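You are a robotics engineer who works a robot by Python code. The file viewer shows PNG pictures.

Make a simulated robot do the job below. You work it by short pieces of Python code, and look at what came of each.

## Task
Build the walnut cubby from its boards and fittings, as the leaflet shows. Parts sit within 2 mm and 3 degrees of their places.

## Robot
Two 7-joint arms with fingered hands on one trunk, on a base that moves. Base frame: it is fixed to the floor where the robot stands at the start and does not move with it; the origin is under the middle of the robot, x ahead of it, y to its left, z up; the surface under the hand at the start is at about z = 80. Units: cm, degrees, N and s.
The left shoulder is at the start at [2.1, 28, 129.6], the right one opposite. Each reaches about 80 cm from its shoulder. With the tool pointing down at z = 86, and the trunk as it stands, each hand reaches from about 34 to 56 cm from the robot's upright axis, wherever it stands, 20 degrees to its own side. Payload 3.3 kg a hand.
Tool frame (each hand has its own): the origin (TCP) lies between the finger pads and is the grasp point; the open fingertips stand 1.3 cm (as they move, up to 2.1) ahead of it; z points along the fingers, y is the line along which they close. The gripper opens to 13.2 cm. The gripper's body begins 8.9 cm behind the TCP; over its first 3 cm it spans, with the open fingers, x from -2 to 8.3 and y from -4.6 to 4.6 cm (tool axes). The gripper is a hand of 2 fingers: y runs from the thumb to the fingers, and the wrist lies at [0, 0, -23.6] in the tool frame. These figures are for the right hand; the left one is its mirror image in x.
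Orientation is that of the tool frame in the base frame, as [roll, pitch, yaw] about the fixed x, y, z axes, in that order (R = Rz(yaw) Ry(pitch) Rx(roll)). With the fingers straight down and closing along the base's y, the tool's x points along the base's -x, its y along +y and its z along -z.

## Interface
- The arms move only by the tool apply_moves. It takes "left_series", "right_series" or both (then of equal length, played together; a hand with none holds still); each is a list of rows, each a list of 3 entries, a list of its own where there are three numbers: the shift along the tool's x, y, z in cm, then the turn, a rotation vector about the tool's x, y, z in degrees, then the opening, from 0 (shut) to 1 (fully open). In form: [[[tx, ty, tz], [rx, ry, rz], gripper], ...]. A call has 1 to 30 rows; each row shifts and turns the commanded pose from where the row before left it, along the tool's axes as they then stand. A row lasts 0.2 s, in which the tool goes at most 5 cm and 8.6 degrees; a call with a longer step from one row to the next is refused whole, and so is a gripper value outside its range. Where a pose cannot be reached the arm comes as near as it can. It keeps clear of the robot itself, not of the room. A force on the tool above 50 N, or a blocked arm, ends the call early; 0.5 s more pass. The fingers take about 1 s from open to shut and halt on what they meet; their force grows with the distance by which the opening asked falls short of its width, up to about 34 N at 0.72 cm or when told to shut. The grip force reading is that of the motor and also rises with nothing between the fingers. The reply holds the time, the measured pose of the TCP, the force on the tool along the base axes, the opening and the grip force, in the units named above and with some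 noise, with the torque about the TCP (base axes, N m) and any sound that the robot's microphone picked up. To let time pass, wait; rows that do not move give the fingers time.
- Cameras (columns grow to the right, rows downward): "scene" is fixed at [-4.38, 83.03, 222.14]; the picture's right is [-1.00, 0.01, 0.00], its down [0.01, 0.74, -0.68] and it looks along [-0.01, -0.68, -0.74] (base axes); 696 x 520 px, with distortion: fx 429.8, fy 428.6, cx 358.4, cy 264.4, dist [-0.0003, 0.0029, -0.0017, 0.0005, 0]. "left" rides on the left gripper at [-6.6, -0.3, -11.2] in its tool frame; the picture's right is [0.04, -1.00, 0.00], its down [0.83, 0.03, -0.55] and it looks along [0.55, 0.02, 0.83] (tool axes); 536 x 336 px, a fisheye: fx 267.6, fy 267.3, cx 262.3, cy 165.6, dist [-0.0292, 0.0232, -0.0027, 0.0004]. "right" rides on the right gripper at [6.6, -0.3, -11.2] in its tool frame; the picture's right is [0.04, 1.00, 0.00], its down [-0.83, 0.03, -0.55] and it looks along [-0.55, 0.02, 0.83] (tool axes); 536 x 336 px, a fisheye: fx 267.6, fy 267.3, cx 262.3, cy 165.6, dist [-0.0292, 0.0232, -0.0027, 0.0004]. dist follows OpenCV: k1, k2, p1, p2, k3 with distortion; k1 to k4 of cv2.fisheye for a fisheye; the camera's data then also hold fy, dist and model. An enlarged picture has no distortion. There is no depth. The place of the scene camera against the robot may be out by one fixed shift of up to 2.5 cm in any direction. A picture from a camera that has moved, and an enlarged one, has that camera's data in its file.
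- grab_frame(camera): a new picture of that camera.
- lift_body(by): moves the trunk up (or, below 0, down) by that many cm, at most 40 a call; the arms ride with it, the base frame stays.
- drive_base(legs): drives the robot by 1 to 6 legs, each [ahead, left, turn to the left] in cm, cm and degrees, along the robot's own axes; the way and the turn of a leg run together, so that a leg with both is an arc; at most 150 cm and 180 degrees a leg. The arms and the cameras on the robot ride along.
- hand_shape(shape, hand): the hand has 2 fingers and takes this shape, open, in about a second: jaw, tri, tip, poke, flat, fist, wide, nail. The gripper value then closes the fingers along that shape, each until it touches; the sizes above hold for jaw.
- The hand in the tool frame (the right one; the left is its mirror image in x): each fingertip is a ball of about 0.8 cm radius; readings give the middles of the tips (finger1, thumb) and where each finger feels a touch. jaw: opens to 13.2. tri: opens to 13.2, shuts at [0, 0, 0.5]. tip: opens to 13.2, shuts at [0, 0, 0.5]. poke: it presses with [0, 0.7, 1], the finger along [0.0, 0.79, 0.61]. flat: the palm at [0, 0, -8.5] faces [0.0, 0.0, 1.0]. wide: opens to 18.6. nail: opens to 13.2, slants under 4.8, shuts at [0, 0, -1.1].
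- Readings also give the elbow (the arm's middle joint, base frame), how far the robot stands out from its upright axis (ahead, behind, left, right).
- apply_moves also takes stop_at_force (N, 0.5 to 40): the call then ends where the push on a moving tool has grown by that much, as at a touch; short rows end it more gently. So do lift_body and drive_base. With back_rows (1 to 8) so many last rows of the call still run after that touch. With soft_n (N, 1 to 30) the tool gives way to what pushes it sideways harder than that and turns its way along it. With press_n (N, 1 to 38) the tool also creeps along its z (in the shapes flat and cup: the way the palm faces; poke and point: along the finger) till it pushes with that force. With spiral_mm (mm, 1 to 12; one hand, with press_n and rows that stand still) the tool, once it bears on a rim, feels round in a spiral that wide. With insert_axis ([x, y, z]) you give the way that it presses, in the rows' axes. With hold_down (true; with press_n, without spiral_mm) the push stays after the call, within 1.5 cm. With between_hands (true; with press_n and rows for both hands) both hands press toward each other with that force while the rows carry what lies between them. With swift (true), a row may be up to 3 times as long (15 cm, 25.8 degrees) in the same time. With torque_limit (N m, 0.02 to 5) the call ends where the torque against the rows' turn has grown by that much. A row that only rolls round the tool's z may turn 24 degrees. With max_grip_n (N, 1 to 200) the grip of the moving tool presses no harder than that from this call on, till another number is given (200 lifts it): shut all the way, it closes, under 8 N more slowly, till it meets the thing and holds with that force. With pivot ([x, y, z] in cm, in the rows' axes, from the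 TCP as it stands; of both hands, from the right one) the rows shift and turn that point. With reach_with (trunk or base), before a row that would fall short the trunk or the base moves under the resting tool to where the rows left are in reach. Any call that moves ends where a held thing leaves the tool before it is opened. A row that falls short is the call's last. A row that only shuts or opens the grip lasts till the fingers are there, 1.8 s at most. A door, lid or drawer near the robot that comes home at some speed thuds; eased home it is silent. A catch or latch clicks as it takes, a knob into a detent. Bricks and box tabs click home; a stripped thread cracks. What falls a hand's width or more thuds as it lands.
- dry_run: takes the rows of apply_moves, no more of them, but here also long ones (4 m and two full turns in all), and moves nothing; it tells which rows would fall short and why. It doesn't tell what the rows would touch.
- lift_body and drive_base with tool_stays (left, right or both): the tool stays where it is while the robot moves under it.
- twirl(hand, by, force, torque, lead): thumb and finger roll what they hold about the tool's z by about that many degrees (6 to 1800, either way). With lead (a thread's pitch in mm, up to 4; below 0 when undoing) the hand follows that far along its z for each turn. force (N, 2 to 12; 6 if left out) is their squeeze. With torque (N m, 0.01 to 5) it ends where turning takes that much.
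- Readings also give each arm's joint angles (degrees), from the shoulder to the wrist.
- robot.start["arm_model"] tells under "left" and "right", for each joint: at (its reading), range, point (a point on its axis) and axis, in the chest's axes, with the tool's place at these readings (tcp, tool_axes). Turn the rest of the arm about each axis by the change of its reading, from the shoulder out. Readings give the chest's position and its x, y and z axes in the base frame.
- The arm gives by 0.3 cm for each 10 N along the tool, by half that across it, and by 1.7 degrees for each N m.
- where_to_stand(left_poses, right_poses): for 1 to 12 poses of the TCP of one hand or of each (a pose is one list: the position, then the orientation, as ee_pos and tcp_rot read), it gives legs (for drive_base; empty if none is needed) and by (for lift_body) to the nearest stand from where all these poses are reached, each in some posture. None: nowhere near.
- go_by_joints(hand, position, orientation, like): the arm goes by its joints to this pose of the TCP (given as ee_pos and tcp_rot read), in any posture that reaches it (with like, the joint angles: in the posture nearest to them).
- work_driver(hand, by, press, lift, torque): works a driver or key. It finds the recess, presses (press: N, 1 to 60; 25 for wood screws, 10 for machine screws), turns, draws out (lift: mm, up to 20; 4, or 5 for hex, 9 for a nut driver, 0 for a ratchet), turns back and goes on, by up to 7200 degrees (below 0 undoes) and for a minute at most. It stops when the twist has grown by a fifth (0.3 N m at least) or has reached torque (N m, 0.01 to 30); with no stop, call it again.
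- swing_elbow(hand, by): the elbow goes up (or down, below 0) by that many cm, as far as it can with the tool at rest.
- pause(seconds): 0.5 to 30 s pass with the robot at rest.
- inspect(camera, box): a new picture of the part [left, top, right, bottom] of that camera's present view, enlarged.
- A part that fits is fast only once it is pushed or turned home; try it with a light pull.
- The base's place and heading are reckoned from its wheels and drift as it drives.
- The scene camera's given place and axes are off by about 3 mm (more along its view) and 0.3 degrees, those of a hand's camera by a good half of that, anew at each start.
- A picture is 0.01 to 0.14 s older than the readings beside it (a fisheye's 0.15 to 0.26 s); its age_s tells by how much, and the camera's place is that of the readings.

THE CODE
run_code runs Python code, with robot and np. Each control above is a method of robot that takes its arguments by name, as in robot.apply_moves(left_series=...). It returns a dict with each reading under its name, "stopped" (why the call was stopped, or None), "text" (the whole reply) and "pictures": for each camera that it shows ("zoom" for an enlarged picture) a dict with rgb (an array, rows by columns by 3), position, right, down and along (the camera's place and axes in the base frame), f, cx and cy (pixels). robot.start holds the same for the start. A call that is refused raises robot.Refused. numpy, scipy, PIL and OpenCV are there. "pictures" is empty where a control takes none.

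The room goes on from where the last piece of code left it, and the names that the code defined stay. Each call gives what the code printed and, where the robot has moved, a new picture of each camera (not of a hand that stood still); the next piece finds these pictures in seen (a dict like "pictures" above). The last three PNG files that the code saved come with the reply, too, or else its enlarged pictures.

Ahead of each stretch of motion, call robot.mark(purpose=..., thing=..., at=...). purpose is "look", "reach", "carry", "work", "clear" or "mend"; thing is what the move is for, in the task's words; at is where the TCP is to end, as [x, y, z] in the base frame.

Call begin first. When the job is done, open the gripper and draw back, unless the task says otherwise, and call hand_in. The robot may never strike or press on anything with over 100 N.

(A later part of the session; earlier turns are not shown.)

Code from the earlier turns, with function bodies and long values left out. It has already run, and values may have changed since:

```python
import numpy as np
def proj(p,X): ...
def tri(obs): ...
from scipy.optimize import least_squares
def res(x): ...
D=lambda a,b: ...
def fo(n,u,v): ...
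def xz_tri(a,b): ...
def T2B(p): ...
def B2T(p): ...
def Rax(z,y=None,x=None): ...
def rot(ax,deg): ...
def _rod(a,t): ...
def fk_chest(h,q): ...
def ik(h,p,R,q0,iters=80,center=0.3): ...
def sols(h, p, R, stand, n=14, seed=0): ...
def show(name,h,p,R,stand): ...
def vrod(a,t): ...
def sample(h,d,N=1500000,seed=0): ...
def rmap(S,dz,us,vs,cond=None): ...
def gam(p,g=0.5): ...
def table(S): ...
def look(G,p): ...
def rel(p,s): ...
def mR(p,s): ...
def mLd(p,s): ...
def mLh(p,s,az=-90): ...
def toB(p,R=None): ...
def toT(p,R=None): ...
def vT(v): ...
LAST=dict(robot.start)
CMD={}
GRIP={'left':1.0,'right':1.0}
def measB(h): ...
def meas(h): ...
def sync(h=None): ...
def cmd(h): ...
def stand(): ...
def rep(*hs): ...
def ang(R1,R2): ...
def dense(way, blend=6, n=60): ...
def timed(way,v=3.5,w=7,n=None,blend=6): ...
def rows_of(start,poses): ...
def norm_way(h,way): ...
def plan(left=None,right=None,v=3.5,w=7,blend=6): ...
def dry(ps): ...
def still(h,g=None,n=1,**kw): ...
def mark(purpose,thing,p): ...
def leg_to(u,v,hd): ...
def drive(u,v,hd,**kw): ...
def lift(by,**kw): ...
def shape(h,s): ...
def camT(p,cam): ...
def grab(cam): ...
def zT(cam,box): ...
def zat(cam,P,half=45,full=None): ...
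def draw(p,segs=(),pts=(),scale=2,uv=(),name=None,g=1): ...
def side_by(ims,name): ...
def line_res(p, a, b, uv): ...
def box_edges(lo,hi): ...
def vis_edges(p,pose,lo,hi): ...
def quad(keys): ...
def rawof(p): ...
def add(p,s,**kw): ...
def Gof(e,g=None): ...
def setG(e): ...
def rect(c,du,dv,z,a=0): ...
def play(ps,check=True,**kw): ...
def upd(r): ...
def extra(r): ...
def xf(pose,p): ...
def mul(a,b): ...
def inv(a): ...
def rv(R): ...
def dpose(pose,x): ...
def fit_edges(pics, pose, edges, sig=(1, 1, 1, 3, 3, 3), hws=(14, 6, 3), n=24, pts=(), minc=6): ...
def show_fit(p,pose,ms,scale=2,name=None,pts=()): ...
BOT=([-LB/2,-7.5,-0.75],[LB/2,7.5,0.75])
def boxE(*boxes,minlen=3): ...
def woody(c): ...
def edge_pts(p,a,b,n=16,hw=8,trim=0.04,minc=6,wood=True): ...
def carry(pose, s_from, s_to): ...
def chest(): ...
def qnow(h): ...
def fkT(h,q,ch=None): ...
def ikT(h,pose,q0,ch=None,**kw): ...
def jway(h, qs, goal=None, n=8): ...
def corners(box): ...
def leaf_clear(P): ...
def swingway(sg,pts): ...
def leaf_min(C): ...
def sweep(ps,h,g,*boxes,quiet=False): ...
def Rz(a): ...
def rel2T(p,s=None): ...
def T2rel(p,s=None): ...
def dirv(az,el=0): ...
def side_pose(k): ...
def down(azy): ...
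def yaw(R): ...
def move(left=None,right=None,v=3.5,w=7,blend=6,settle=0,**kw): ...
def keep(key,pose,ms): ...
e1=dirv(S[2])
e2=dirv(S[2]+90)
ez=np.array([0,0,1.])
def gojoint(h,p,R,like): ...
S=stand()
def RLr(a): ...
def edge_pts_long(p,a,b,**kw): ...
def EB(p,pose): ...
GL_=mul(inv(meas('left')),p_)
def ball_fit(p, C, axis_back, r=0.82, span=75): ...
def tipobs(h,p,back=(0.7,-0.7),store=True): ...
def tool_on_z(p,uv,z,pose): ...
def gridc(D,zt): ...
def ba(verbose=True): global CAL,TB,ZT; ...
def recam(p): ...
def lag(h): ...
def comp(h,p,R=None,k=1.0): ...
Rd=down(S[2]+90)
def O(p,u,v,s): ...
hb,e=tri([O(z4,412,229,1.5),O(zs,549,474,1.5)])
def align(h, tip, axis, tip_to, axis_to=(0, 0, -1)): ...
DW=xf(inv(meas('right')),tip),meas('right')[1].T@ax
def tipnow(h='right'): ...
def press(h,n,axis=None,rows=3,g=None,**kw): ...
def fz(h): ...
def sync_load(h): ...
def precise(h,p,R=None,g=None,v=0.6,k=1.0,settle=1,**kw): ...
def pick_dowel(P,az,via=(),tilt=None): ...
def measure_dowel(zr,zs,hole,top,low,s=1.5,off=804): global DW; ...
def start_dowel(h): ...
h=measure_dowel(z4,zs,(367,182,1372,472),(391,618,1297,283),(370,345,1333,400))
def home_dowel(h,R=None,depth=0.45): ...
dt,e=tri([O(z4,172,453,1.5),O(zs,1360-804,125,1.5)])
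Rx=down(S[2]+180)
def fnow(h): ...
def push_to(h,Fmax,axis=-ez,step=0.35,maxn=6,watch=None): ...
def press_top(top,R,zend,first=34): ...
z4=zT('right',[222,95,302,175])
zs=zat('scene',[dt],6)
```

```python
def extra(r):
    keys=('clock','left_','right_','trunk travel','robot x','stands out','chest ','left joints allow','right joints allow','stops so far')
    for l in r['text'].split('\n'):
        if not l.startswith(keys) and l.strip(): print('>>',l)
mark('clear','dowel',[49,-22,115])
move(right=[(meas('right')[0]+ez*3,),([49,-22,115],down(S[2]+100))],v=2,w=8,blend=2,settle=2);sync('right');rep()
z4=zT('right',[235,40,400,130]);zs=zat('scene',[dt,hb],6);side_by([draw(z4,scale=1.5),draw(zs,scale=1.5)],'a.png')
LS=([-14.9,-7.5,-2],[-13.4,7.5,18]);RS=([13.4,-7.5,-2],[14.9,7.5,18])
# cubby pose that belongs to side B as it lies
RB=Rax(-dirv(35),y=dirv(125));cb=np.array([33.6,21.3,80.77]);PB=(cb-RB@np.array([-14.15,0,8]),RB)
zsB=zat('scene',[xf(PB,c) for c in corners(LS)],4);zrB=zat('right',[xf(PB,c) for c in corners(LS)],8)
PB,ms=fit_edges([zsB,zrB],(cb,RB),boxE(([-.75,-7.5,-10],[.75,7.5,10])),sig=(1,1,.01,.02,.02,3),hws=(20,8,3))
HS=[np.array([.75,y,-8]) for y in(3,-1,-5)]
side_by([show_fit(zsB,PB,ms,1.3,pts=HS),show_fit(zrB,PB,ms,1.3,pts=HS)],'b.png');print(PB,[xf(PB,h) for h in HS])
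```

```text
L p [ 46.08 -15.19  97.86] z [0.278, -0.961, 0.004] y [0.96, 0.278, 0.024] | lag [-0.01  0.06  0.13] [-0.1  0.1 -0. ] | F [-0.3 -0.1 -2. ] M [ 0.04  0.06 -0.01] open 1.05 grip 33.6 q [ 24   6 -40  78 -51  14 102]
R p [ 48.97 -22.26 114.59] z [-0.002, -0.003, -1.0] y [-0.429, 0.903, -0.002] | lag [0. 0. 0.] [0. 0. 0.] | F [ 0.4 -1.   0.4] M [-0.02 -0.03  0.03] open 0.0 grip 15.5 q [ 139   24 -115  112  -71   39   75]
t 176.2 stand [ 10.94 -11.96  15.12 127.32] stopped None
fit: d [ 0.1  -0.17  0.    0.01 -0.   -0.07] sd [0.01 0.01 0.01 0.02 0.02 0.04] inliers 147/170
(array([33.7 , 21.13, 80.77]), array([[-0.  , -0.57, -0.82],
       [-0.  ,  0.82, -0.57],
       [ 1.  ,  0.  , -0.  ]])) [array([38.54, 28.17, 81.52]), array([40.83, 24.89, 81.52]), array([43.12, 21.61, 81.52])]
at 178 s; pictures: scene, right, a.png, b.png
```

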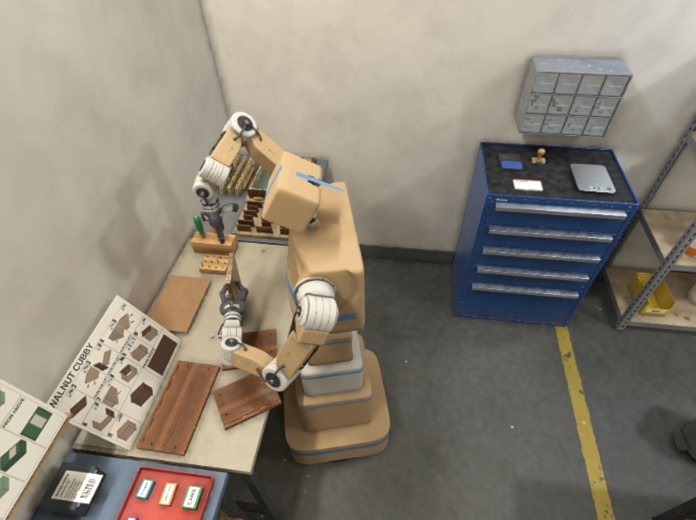

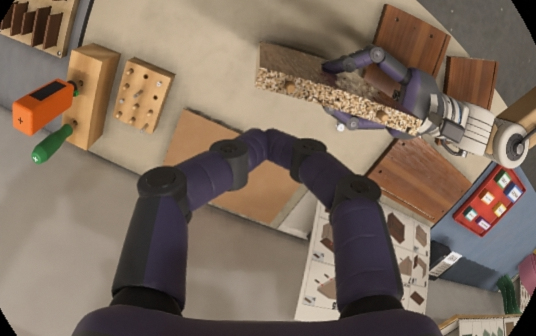

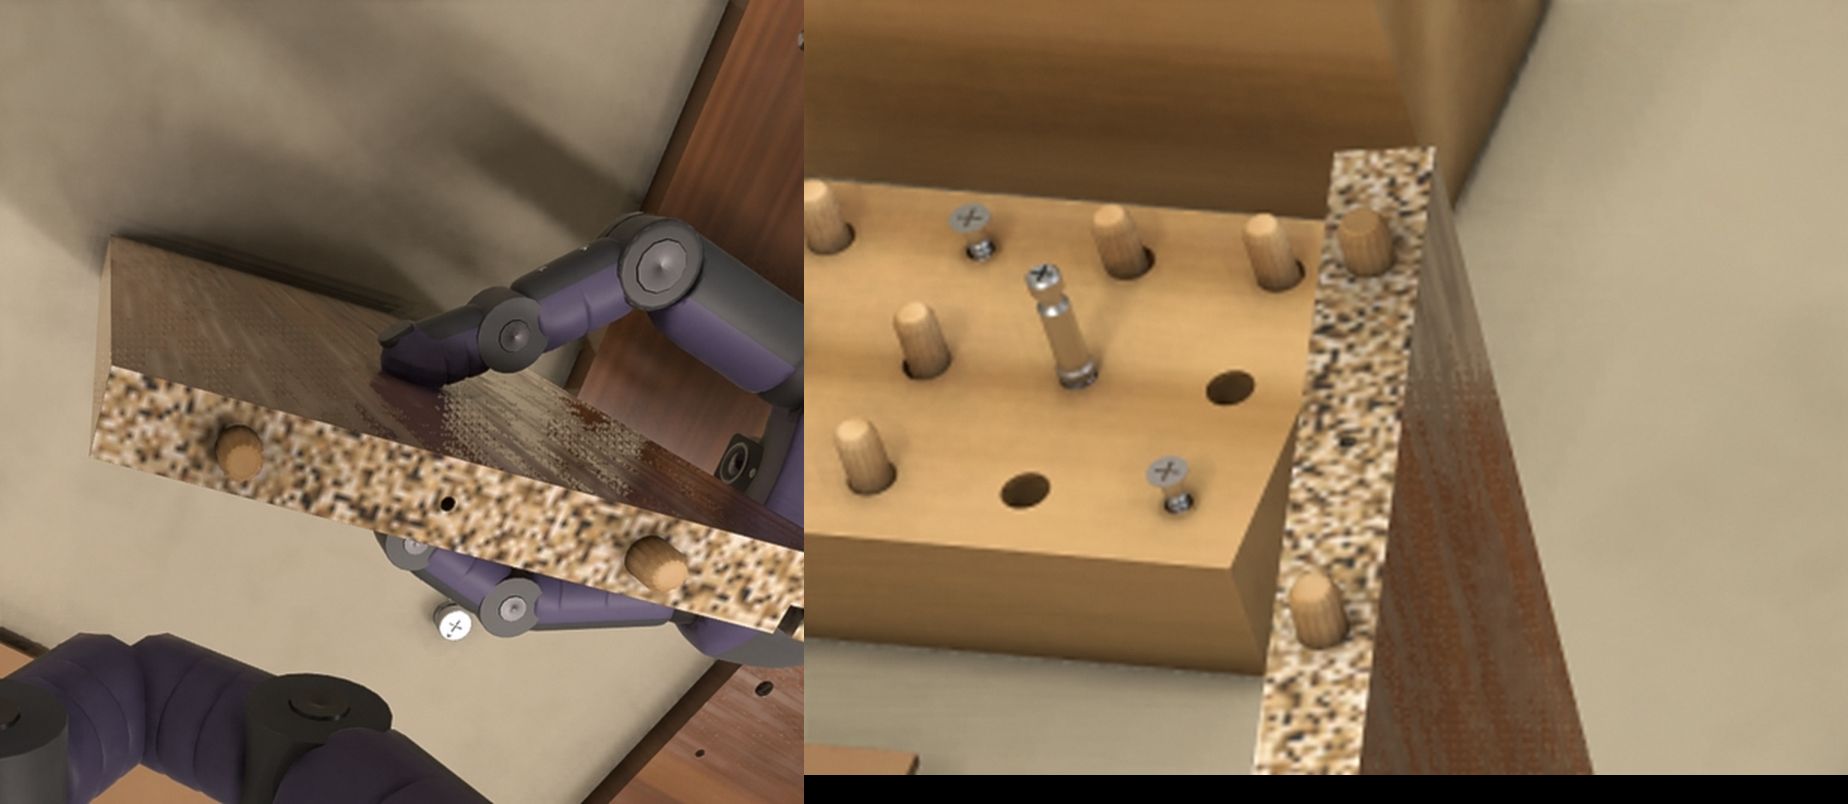

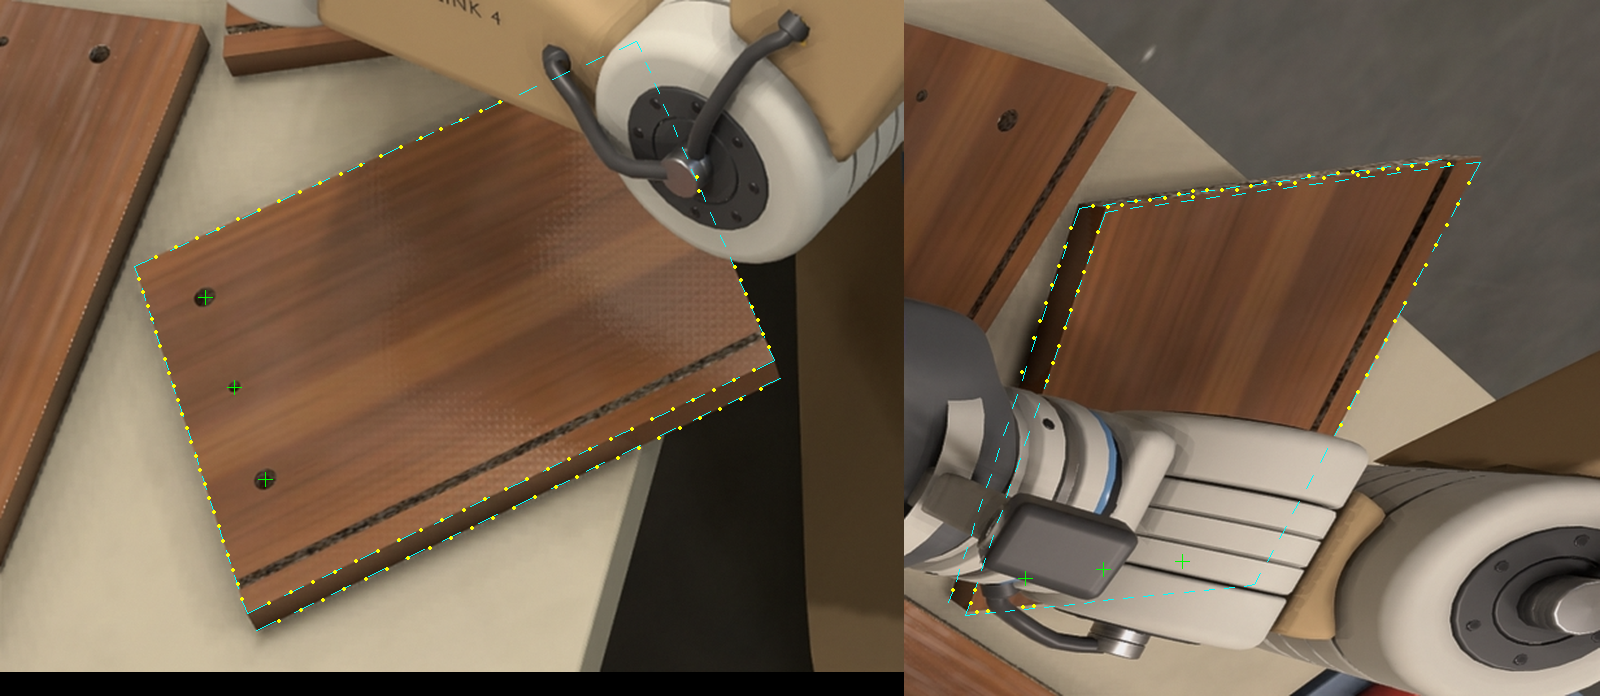

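```python
import inspect as _I, types
names=[k for k,v in globals().items() if isinstance(v,types.FunctionType)]
print('GL_',GL_); print('PB',PB); print('BOT',BOT,'LS',LS,'RS',RS); print('HS',HS); print(e1,e2,stand(),chest())
```

```text
GL_ (array([4.41, 0.  , 0.62]), array([[ 1.  , -0.  ,  0.03],
       [-0.03,  0.02,  1.  ],
       [-0.  , -1.  ,  0.02]]))
PB (array([33.7 , 21.13, 80.77]), array([[-0.  , -0.57, -0.82],
       [-0.  ,  0.82, -0.57],
       [ 1.  ,  0.  , -0.  ]]))
BOT ([-13.4, -7.5, -0.75], [13.4, 7.5, 0.75]) LS ([-14.9, -7.5, -2], [-13.4, 7.5, 18]) RS ([13.4, -7.5, -2], [14.9, 7.5, 18])
HS [array([ 0.75,  3.  , -8.  ]), array([ 0.75, -1.  , -8.  ]), array([ 0.75, -5.  , -8.  ])]
[0.97 0.26 0.  ] [-0.26  0.97  0.  ] (np.float64(10.941280276203688), np.float64(-11.964277265638529), np.float64(15.122995131560026), 127.32) (array([ 11.25, -11.93, 127.32]), array([[ 0.96, -0.26,  0.01],
       [ 0.26,  0.96,  0.  ],
       [-0.01,  0.  ,  1.  ]]))
at 178 s; pictures: none, as the robot has not moved
```

```python
s=grab('scene'); l=grab('left'); r=grab('right')
draw(s,scale=2,name='s.png'); side_by([draw(l,scale=1.5),draw(r,scale=1.5)],'h.png')
z=zT('scene',[120,150,400,360]); draw(z,scale=1.5,name='z.png')
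rep('left','right')
```

```text
L p [ 46.08 -15.19  97.86] z [0.278, -0.961, 0.004] y [0.96, 0.278, 0.024] | lag [-0.01  0.06  0.13] [-0.1  0.1 -0. ] | F [-0.3 -0.1 -2. ] M [ 0.04  0.06 -0.01] open 1.05 grip 33.6 q [ 24   6 -40  78 -51  14 102]
R p [ 48.97 -22.26 114.59] z [-0.002, -0.003, -1.0] y [-0.429, 0.903, -0.002] | lag [0. 0. 0.] [0. 0. 0.] | F [ 0.4 -1.   0.4] M [-0.02 -0.03  0.03] open 0.0 grip 15.5 q [ 139   24 -115  112  -71   39   75]
t 176.2 stand [ 10.94 -11.96  15.12 127.32] stopped None
at 182 s; pictures: s.png, h.png, z.png
```

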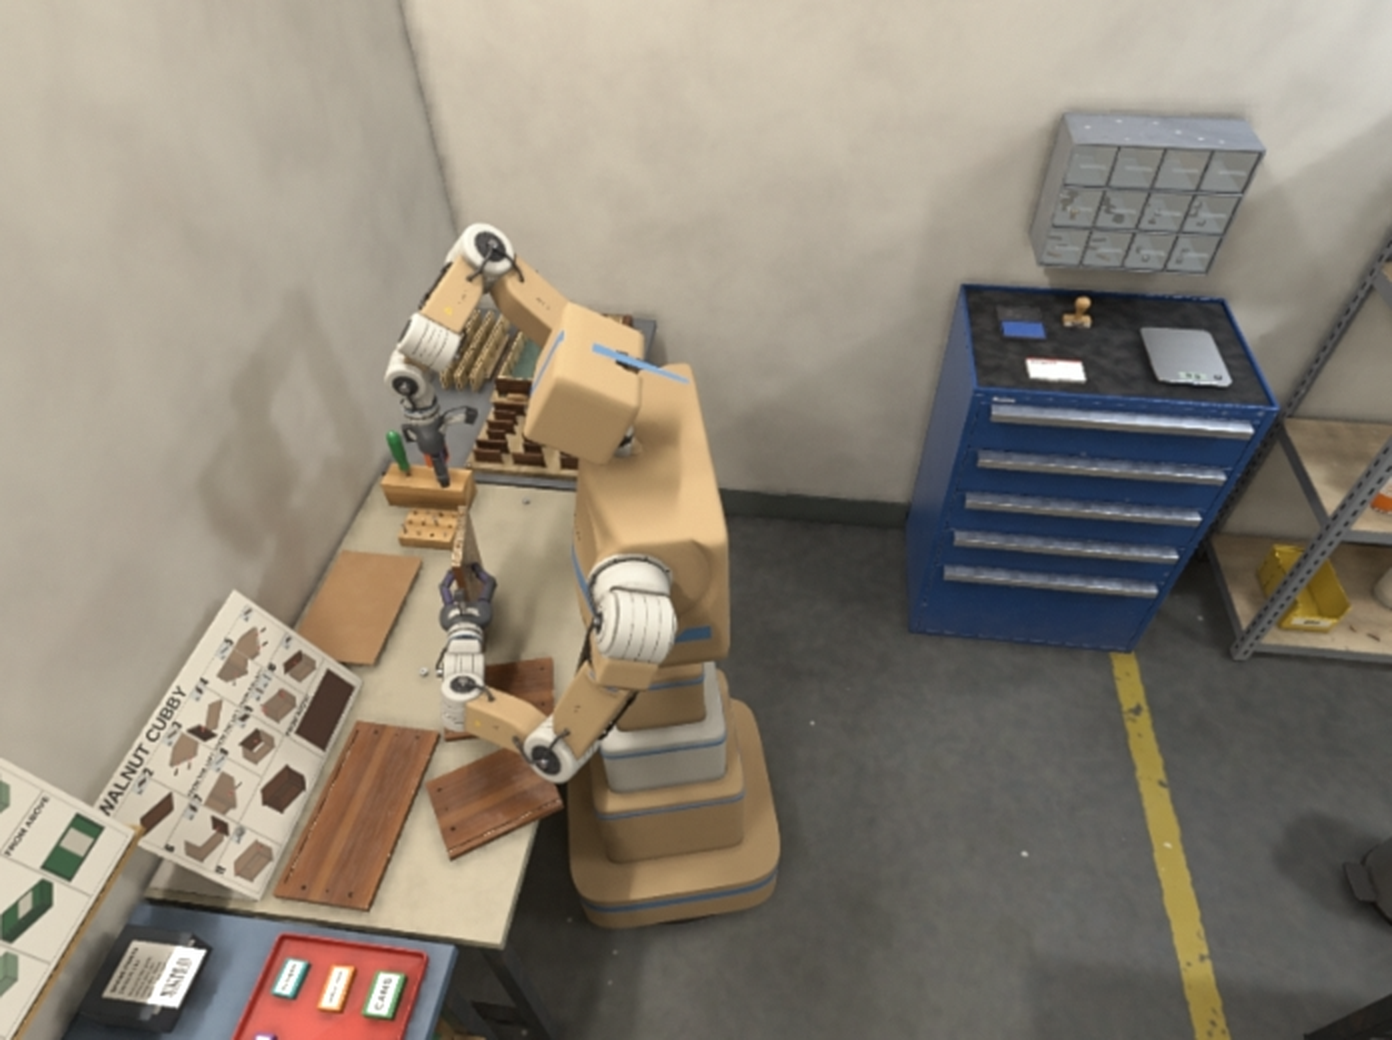

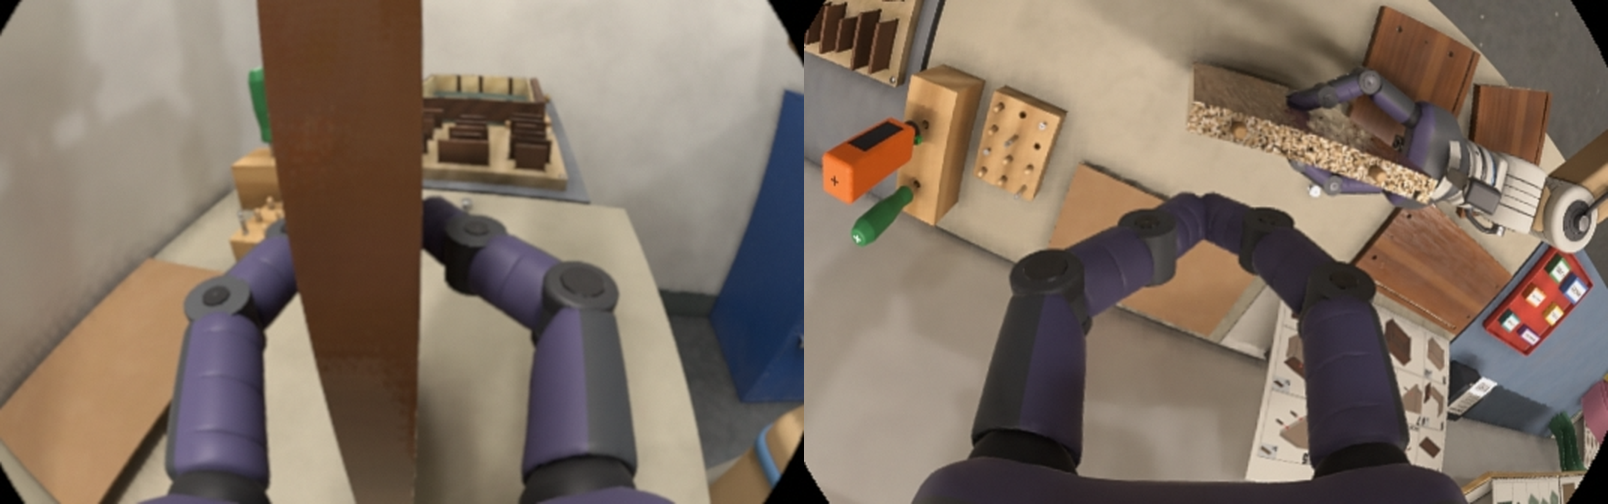

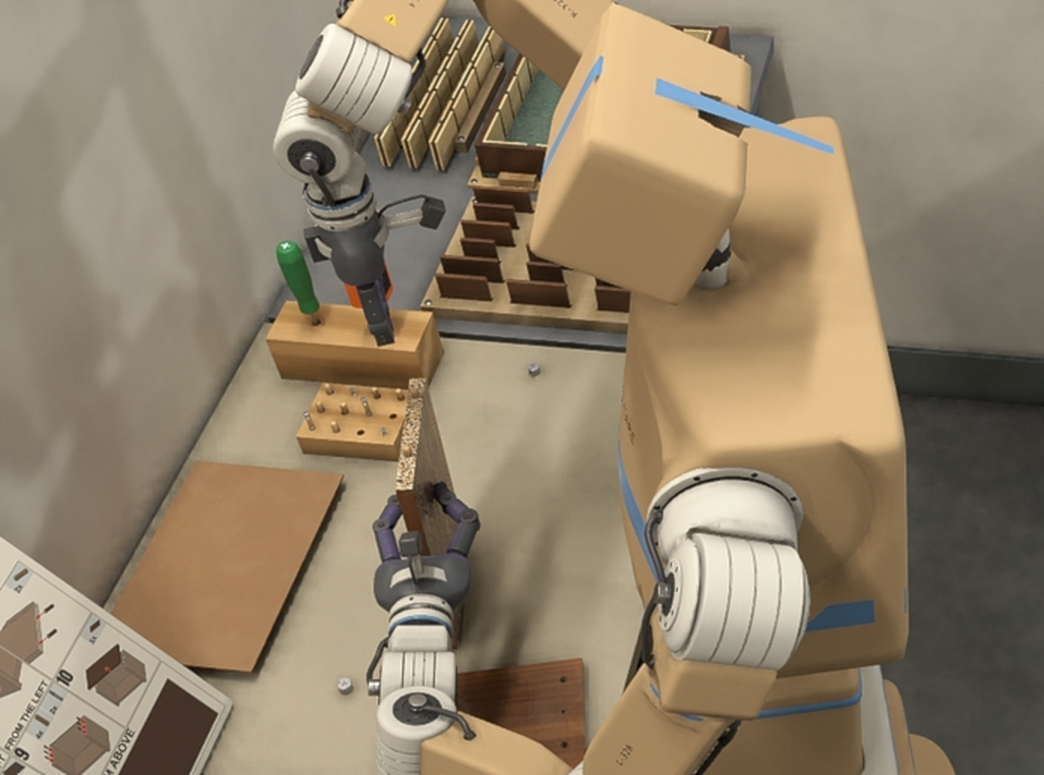

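```python
import time
SB=([-0.75,-7.5,-10],[0.75,7.5,10])
hs=[xf(PB,h) for h in HS]; print(hs)
print('R cam',r['position'],proj(r,hs),'scene',s['position'],proj(s,hs))
zs=zat('scene',[xf(PB,c) for c in corners(SB)],6); zr=zat('right',[xf(PB,c) for c in corners(SB)],6)
a=draw(zs,[(xf(PB,a),xf(PB,b)) for a,b in boxE(SB)(zs,PB)],hs,1); b=draw(zr,[(xf(PB,a),xf(PB,b)) for a,b in boxE(SB)(zr,PB)],hs,1); side_by([a,b],'a.png')
zl=zT('scene',[40,285,190,455]); draw(zl,scale=1.6,name='leaf.png')
CJ=mul(PB,(np.array([14.15,0,-8.]),np.eye(3))); TJ=mul(CJ,inv(GL_)); print(CJ,TJ,T2rel(TJ[0]))
show('join','left',TJ[0],TJ[1],stand())
```

```text
[array([38.54, 28.17, 81.52]), array([40.83, 24.89, 81.52]), array([43.12, 21.61, 81.52])]
R cam [ 43.04 -25.25 125.84] [[471.79 135.56]
 [460.08 136.58]
 [447.48 137.69]] scene [-13.85  83.46 222.6 ] [[226.48 414.37]
 [223.14 404.46]
 [219.91 394.86]]
(array([40.26, 25.71, 94.92]), array([[-0.  , -0.57, -0.82],
       [-0.  ,  0.82, -0.57],
       [ 1.  ,  0.  , -0.  ]])) (array([40.01, 26.31, 90.52]), array([[-0.02, -0.83,  0.56],
       [-0.02, -0.56, -0.83],
       [ 1.  , -0.03, -0.  ]])) [38.05 29.36 90.52]
join 
     [ 27  52 -69  55   3  75 -46] margin 40 elbow [  9.  39. 110.]
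     [ 29  50 -61  52 -28  76 -70] margin 39 elbow [ 10.  39. 110.]
     [ 28  50 -78  51  30  76 -25] margin 39 elbow [ 10.  38. 109.]
at 185 s; pictures: a.png, leaf.png
```

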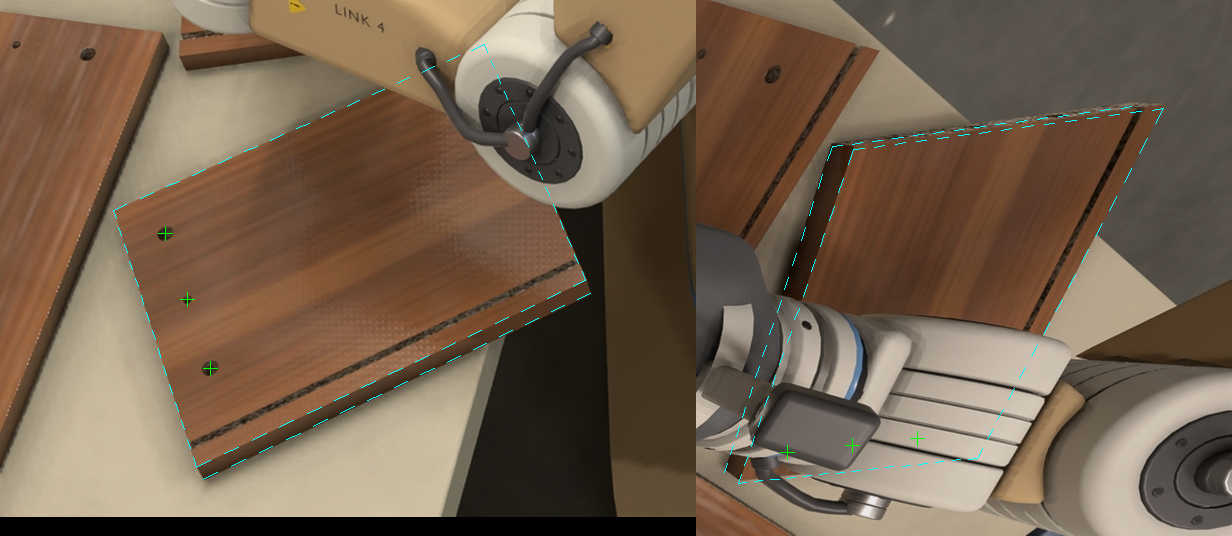

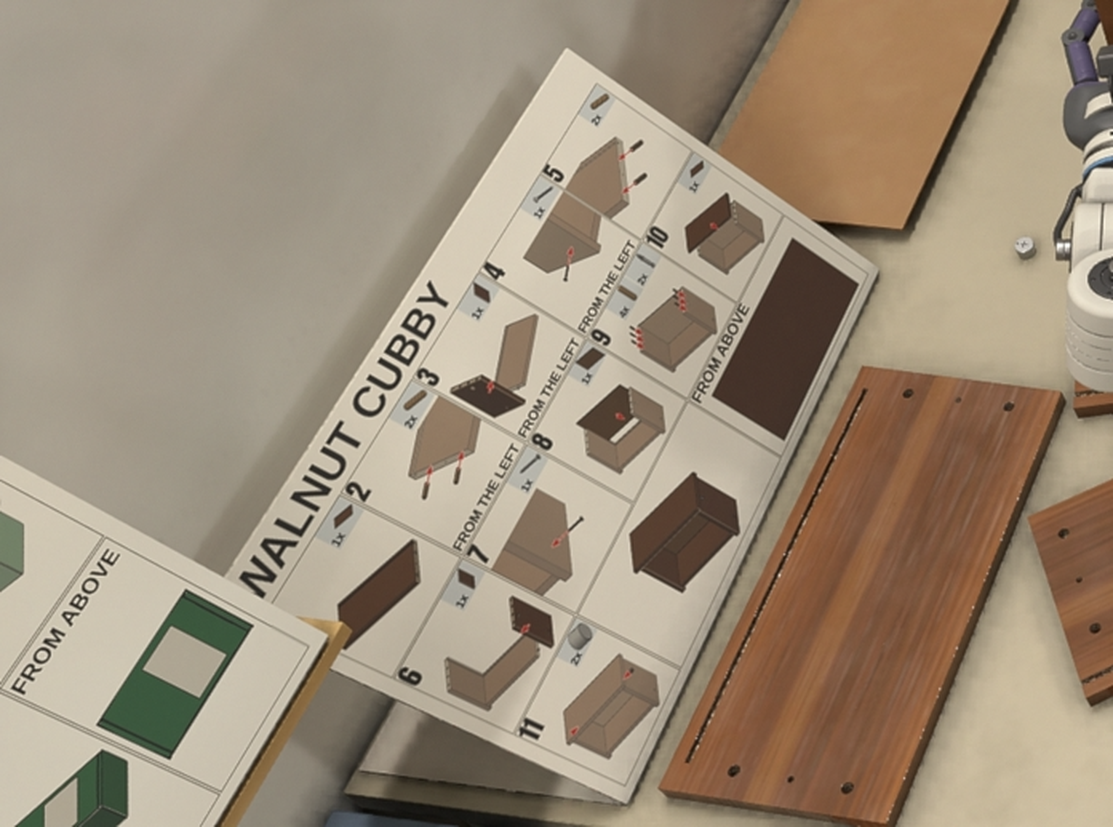

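```python
Rj=Rax(dirv(305),x=ez)
R0=cmd('left')[1]
def RLy(a,yw): return Rz(yw)@RLr(a)
hov=TJ[0]+ez*2.5
way=[((45.9,-14.3,100.8),R0),((44.5,-3,101.5),RLy(40,3)),((43,7,101),RLy(-10,7)),((41.5,17,99.5),RLy(-55,13)),((hov[0],hov[1]-0.5,96.5),Rj),(hov,Rj)]
ps=plan(left=way,v=3.5,w=8,blend=4); dry(ps); C=sweep(ps,'left',GL_,BOT)
Cc=C.reshape(len(ps['left']),8,3); print(np.round(Cc[:,:,2].min(1),1))
rt=meas('right')[0]
for i,(p,R,g) in enumerate(ps['left']):
    q=xf(inv(mul((p,R),GL_)),rt-ez*1.3); d=np.linalg.norm(np.maximum(np.abs(q)-[14.3,7.5,0.75],0)); 
    if i<14: print(i,round(d,1),end=' | ')
q=qnow('left')
for p,R,g in ps['left'][::3]:
    q,e,m=ikT('left',(p,R),q); print(np.round(q),round(e,2),round(m))
```

```text
dry(26): every row is in reach
left fingertips at the last pose, as now bent (base frame): [[42.7, 19.4, 93.0], [45.0, 20.7, 93.0]]
sweep lo [ 31.78 -22.94  81.01] hi [ 62.96  32.56 115.19] leaf 10.2
[ 81.   82.9  83.3  83.9  84.8  86.1  87.7  89.4  91.3  93.3  95.5  97.8 100.2  99.   97.5  96.1  94.8  93.6  92.5  91.4  90.3  89.2  88.3  87.4
  85.1  84. ]
0 4.6 | 1 2.8 | 2 3.9 | 3 5.8 | 4 7.7 | 5 9.8 | 6 11.9 | 7 13.8 | 8 15.7 | 9 17.5 | 10 19.3 | 11 21.0 | 12 22.7 | 13 24.4 | [ 27.  10. -48.  81. -43.  17. 109.] 0.0 33
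[ 28.  20. -48.  91. -40.  18.  99.] 0.0 43
[ 30.  30. -50.  95. -36.  25.  80.] 0.0 48
[ 30.  39. -51.  97. -32.  30.  59.] 0.0 47
[ 29.  46. -52.  97. -28.  36.  36.] 0.0 47
[ 27.  53. -51.  96. -25.  43.  13.] 0.0 48
[ 24.  58. -51.  91. -21.  50. -10.] 0.0 53
[ 22.  61. -51.  84. -16.  58. -33.] 0.0 57
[ 22.  58. -56.  69. -13.  68. -53.] 0.0 47
at 187 s; pictures: scene
```

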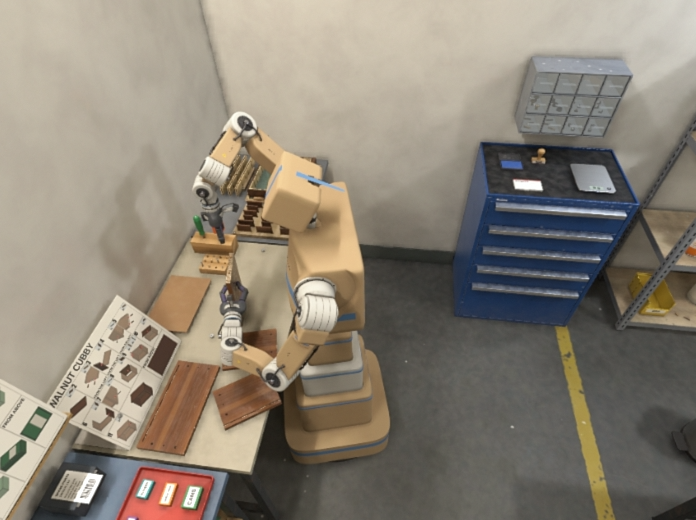

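```python
mark('carry','bottom board onto the left side',hov)
r_=move(left=way,v=3.5,w=8,blend=4,settle=2); rep('left')
PBo=mul(meas('left'),GL_)
s=grab('scene'); l=grab('left'); r=grab('right')
P=[xf(PBo,c) for c in corners(BOT)]+hs
zs=zat('scene',P,8); zr=zat('right',P,8)
ims=[draw(p,[(xf(PBo,a),xf(PBo,b)) for a,b in boxE(BOT)(p,PBo)],hs,1) for p in (zs,zr)]; side_by(ims,'a.png')
draw(l,[(xf(PBo,a),xf(PBo,b)) for a,b in boxE(BOT)(l,PBo)],scale=2,name='l.png')
```

```text
L p [40.11 26.26 92.96] z [0.57, -0.822, -0.0] y [-0.822, -0.57, -0.0] | lag [ 0.1  -0.05 -0.06] [ 0.  -0.  -0.3] | F [-0.5 -0.2 -4.6] M [0.03 0.02 0.03] open 1.1 grip 34.2 q [ 23  57 -56  65 -17  70 -57]
t 194.3 stand [ 10.94 -11.96  15.12 127.28] stopped None
at 195 s; pictures: scene, left, a.png, l.png
```

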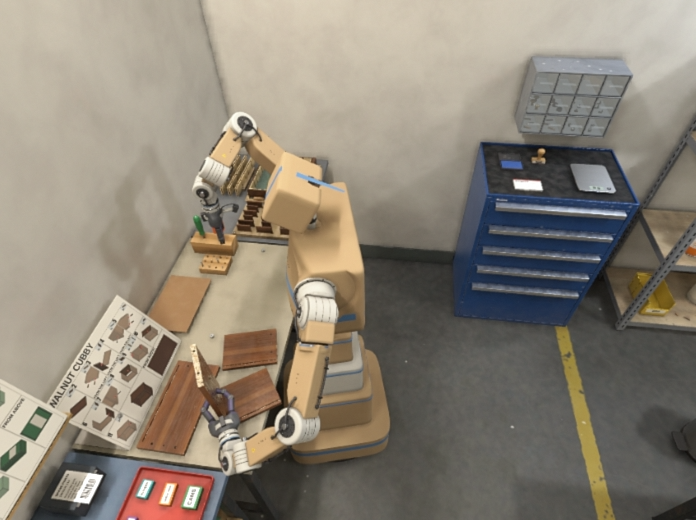

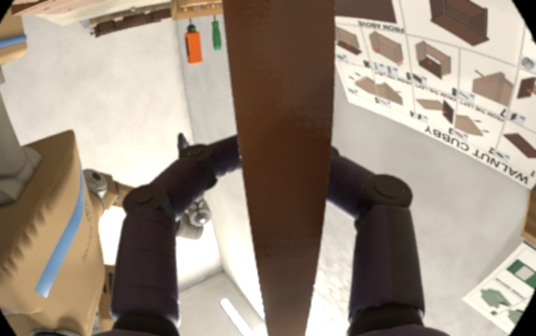

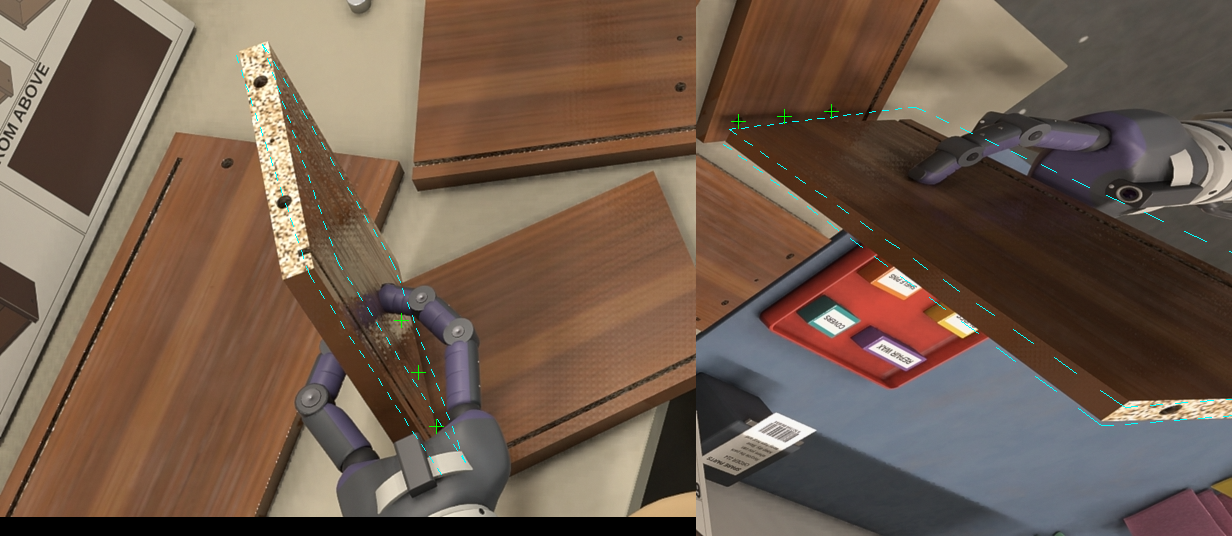

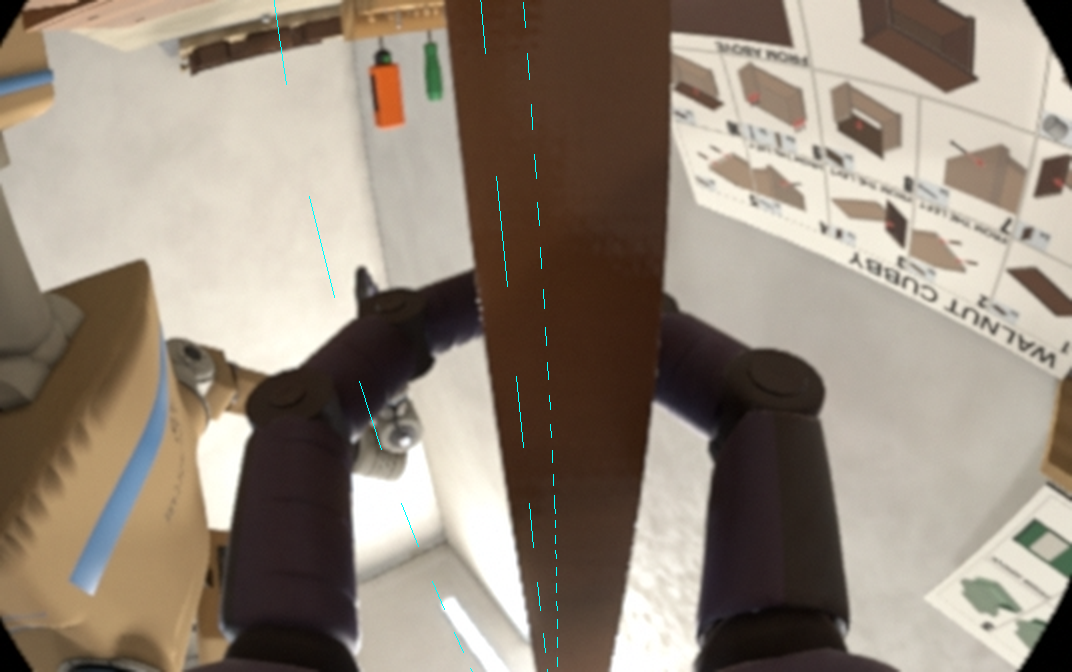

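```python
s=grab('scene'); l=grab('left'); r=grab('right')
P=[xf(PBo,c) for c in corners(BOT)]
zs=zat('scene',P,12); zr=zat('right',P,10)
zr2=zat('right',hs,22)
g0=mul(PBo,(np.zeros(3),rot([1,0,0],6)))
def EBl(p,pose):
    if p['cam']=='left': return [(np.array([-11.2,7.5,s]),np.array([-2.,7.5,s])) for s in(-0.75,0.75)]
    return boxE(BOT)(p,pose)
pf,ms=fit_edges([zs,zr],g0,EBl,sig=(.5,.5,.5,4,4,6),hws=(14,7,3))
pf,ms=fit_edges([zs,zr,l],pf,EBl,sig=(.5,.5,.5,4,4,6),hws=(14,7,3))
side_by([show_fit(zs,pf,ms,1.2),show_fit(zr,pf,ms,1.2)],'a.png'); show_fit(l,pf,ms,2,'l.png'); draw(zr2,pts=hs+[xf(pf,[-14.3,y,0]) for y in(-5,3)],scale=2,name='r.png',g=0.6)
g=mul(inv(meas('left')),pf); print(g, rv(g[1]@GL_[1].T)); print('pose vs joined',pf[0]-CJ[0],rv(pf[1]@CJ[1].T))
```

```text
fit: d [ 0.32 -0.23 -0.52  0.5  -0.12  0.59] sd [0.01 0.02 0.02 0.09 0.05 0.1 ] inliers 77/104
fit: d [ 0.1  -0.22  0.19  0.88 -0.06 -1.09] sd [0.01 0.03 0.03 0.11 0.05 0.08] inliers 76/122
(array([ 4.08, -0.09,  1.22]), array([[ 1.  ,  0.01,  0.01],
       [-0.01,  0.12,  0.99],
       [ 0.01, -0.99,  0.12]])) [ 5.5  -1.14  0.97]
pose vs joined [ 0.62 -0.4   2.12] [0.31 0.97 6.47]
at 198 s; pictures: a.png, l.png, r.png
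```

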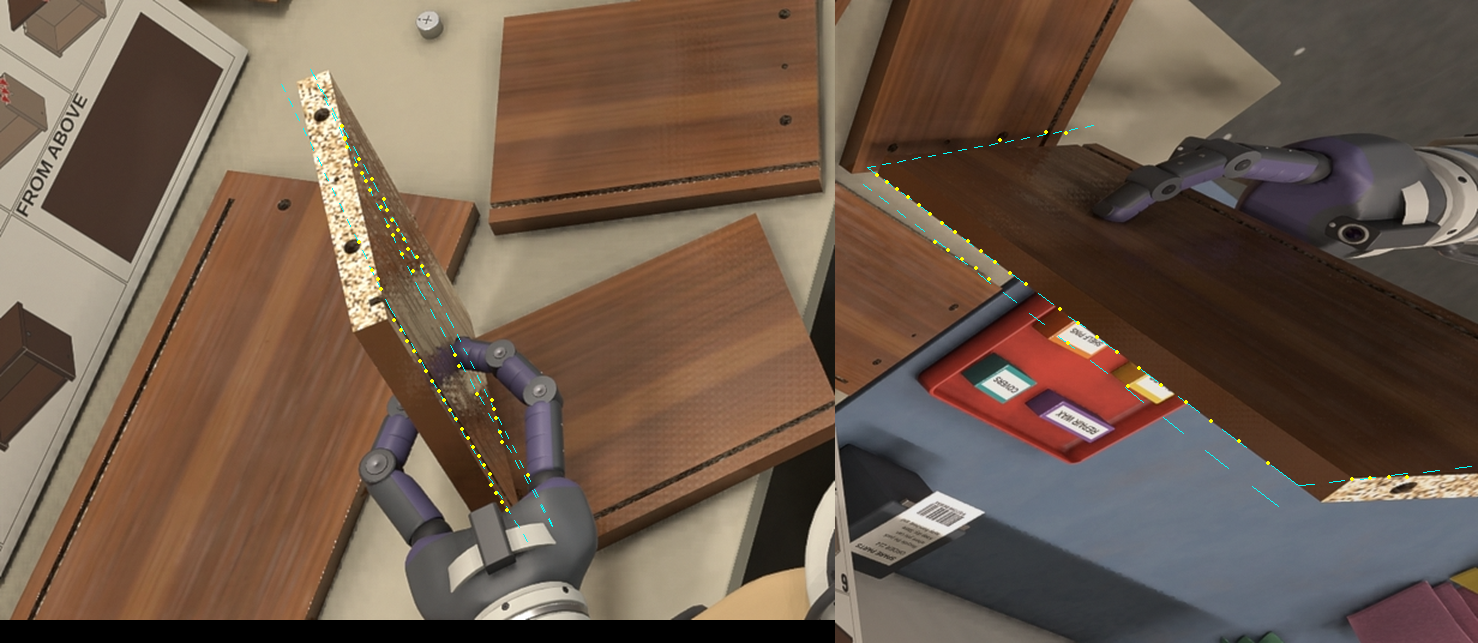

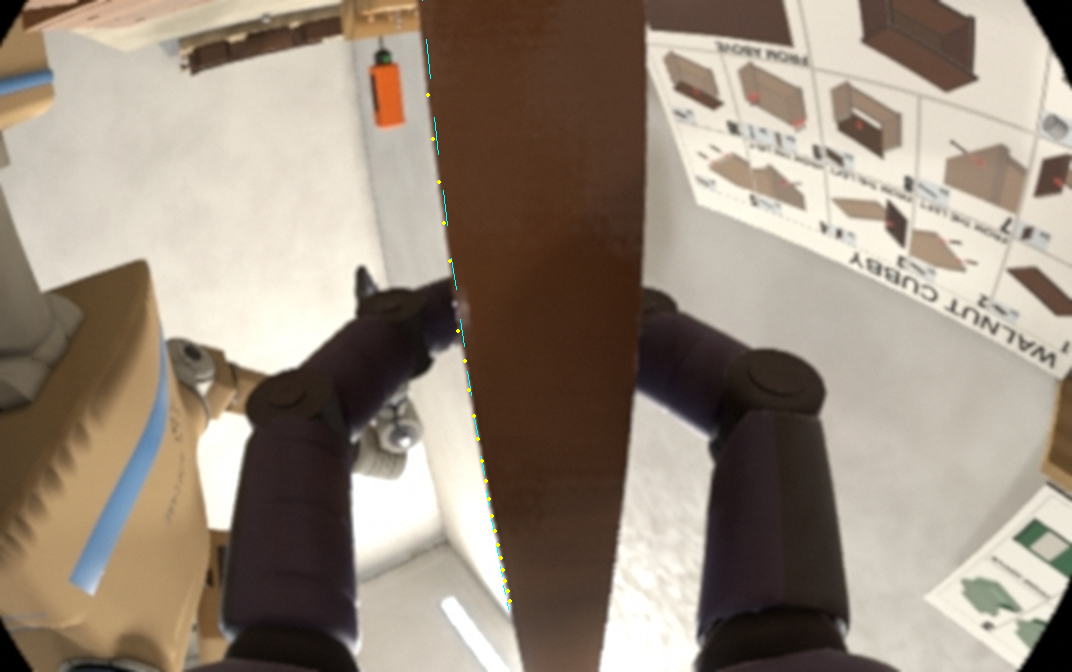

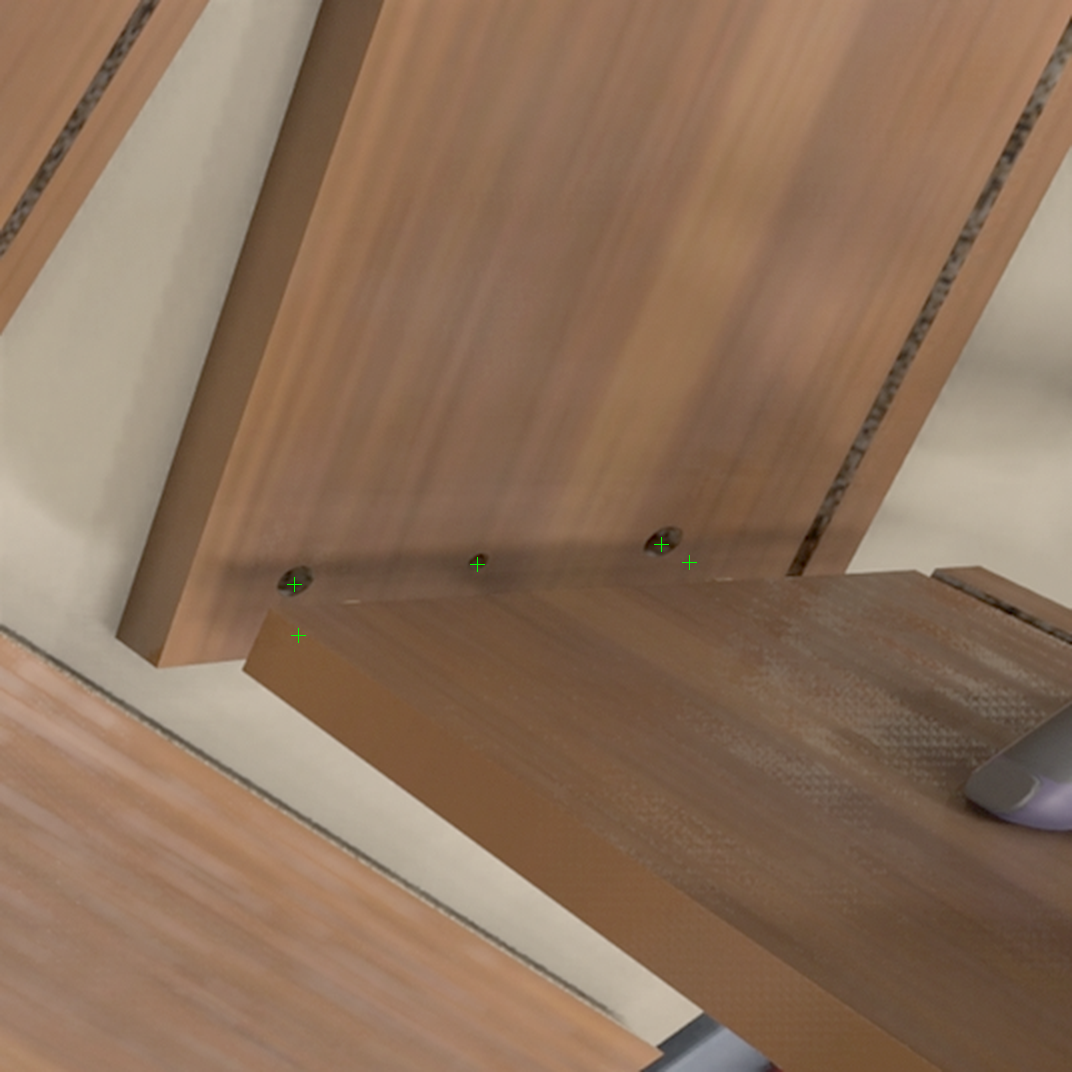

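```python
def fit_pts(pose,pts,sig=(2,2,2,10,10,10)):
    def res(x):
        c=dpose(pose,x); return np.concatenate([(proj(p,xf(c,P))[0]-np.array(uv))/1.0 for p,P,uv in pts]+[x/np.array(sig)])
    s_=least_squares(res,np.zeros(6)); print('pts res',np.round(s_.fun[:-6],1)); return dpose(pose,s_.x)
k=1.2
pts=[(zs,(13.4,-7.5,-.75),(298/k,80/k)),(zs,(13.4,-7.5,.75),(330/k,70/k)),(zs,(13.4,7.5,.75),(386/k,320/k)),(zs,(13.4,7.5,-.75),(354/k,331/k)),(zs,(13.4,-5,0),(322/k,115/k)),(zs,(13.4,3,0),(351/k,246/k)),
 (zr2,(-13.4,-7.5,.75),(136,303.5)),(zr2,(-13.4,-7.5,-.75),(121.5,334)),(zr2,(-13.4,7.5,.75),(489.5,283)),(zr,(13.4,-7.5,-.75),(486/k,501/k)),(zr,(13.4,-7.5,.75),(518/k,479/k))]
p1=fit_pts(PBo,pts); print('pose vs joined',p1[0]-CJ[0],rv(p1[1]@CJ[1].T))
def report(pf):
    g=mul(inv(meas('left')),pf); print('in hand',g[0], rv(g[1]@Rax([0,1,0],x=[1,0,0]).T)); print('vs joined',pf[0]-CJ[0],rv(pf[1]@CJ[1].T),'tips-holes (cubby axes)',[CJ[1].T@(xf(pf,[-14.3,y,0])-h) for y,h in((3,hs[0]),(-5,hs[2]))])
for it in range(2):
    l=grab('left'); zs=zat('scene',P,12); zr=zat('right',P,10); zr2=zat('right',hs,26)
    p1,ms=fit_edges([zs,zr,zr2],p1,EBl,sig=(.3,.3,.3,2,2,3),hws=(8,4,3)); report(p1)
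    uv=edge_pts(l,xf(p1,[-11.2,7.5,.75]),xf(p1,[-2,7.5,.75]),hw=20); print(uv[[0,-1]])
side_by([show_fit(zs,p1,ms,1.2),show_fit(zr,p1,ms,1.2)],'a.png'); draw(l,[(xf(p1,a),xf(p1,b)) for a,b in EBl(l,p1)],scale=2,name='l.png'); show_fit(zr2,p1,ms,2,'r.png')
```

```text
pts res [ 1.3  0.9 -0.4  0.1  0.2 -0.7  0.1  0.8  1.  -0.2  1.3  0.5 -0.8 -0.4 -0.1 -1.3  0.5  1.5  0.   1.5 -0.8  1.5]
pose vs joined [0.51 0.24 2.47] [-0.63  1.23 -3.64]
fit: d [-0.09  0.01 -0.13  0.2  -0.53  4.06] sd [0.01 0.03 0.01 0.07 0.05 0.1 ] inliers 158/181
in hand [ 4.31 -0.29  0.57] [ 0.62 -0.01 -0.82]
vs joined [0.41 0.25 2.35] [-0.46  0.68  0.41] tips-holes (cubby axes) [array([ 1.45, -0.03, -0.26]), array([ 1.45, -0.03, -0.31])]
[[177.59  16.83]
 [239.5  308.73]]
fit: d [-0.01  0.03 -0.02  0.02  0.01  0.2 ] sd [0.01 0.02 0.02 0.08 0.05 0.09] inliers 151/179
in hand [ 4.29 -0.3   0.54] [ 0.81 -0.03 -0.82]
vs joined [0.4  0.28 2.33] [-0.45  0.69  0.61] tips-holes (cubby axes) [array([ 1.43,  0.  , -0.25]), array([ 1.43,  0.  , -0.34])]
[[176.36  15.78]
 [239.05 309.02]]
at 203 s; pictures: a.png, l.png, r.png
```

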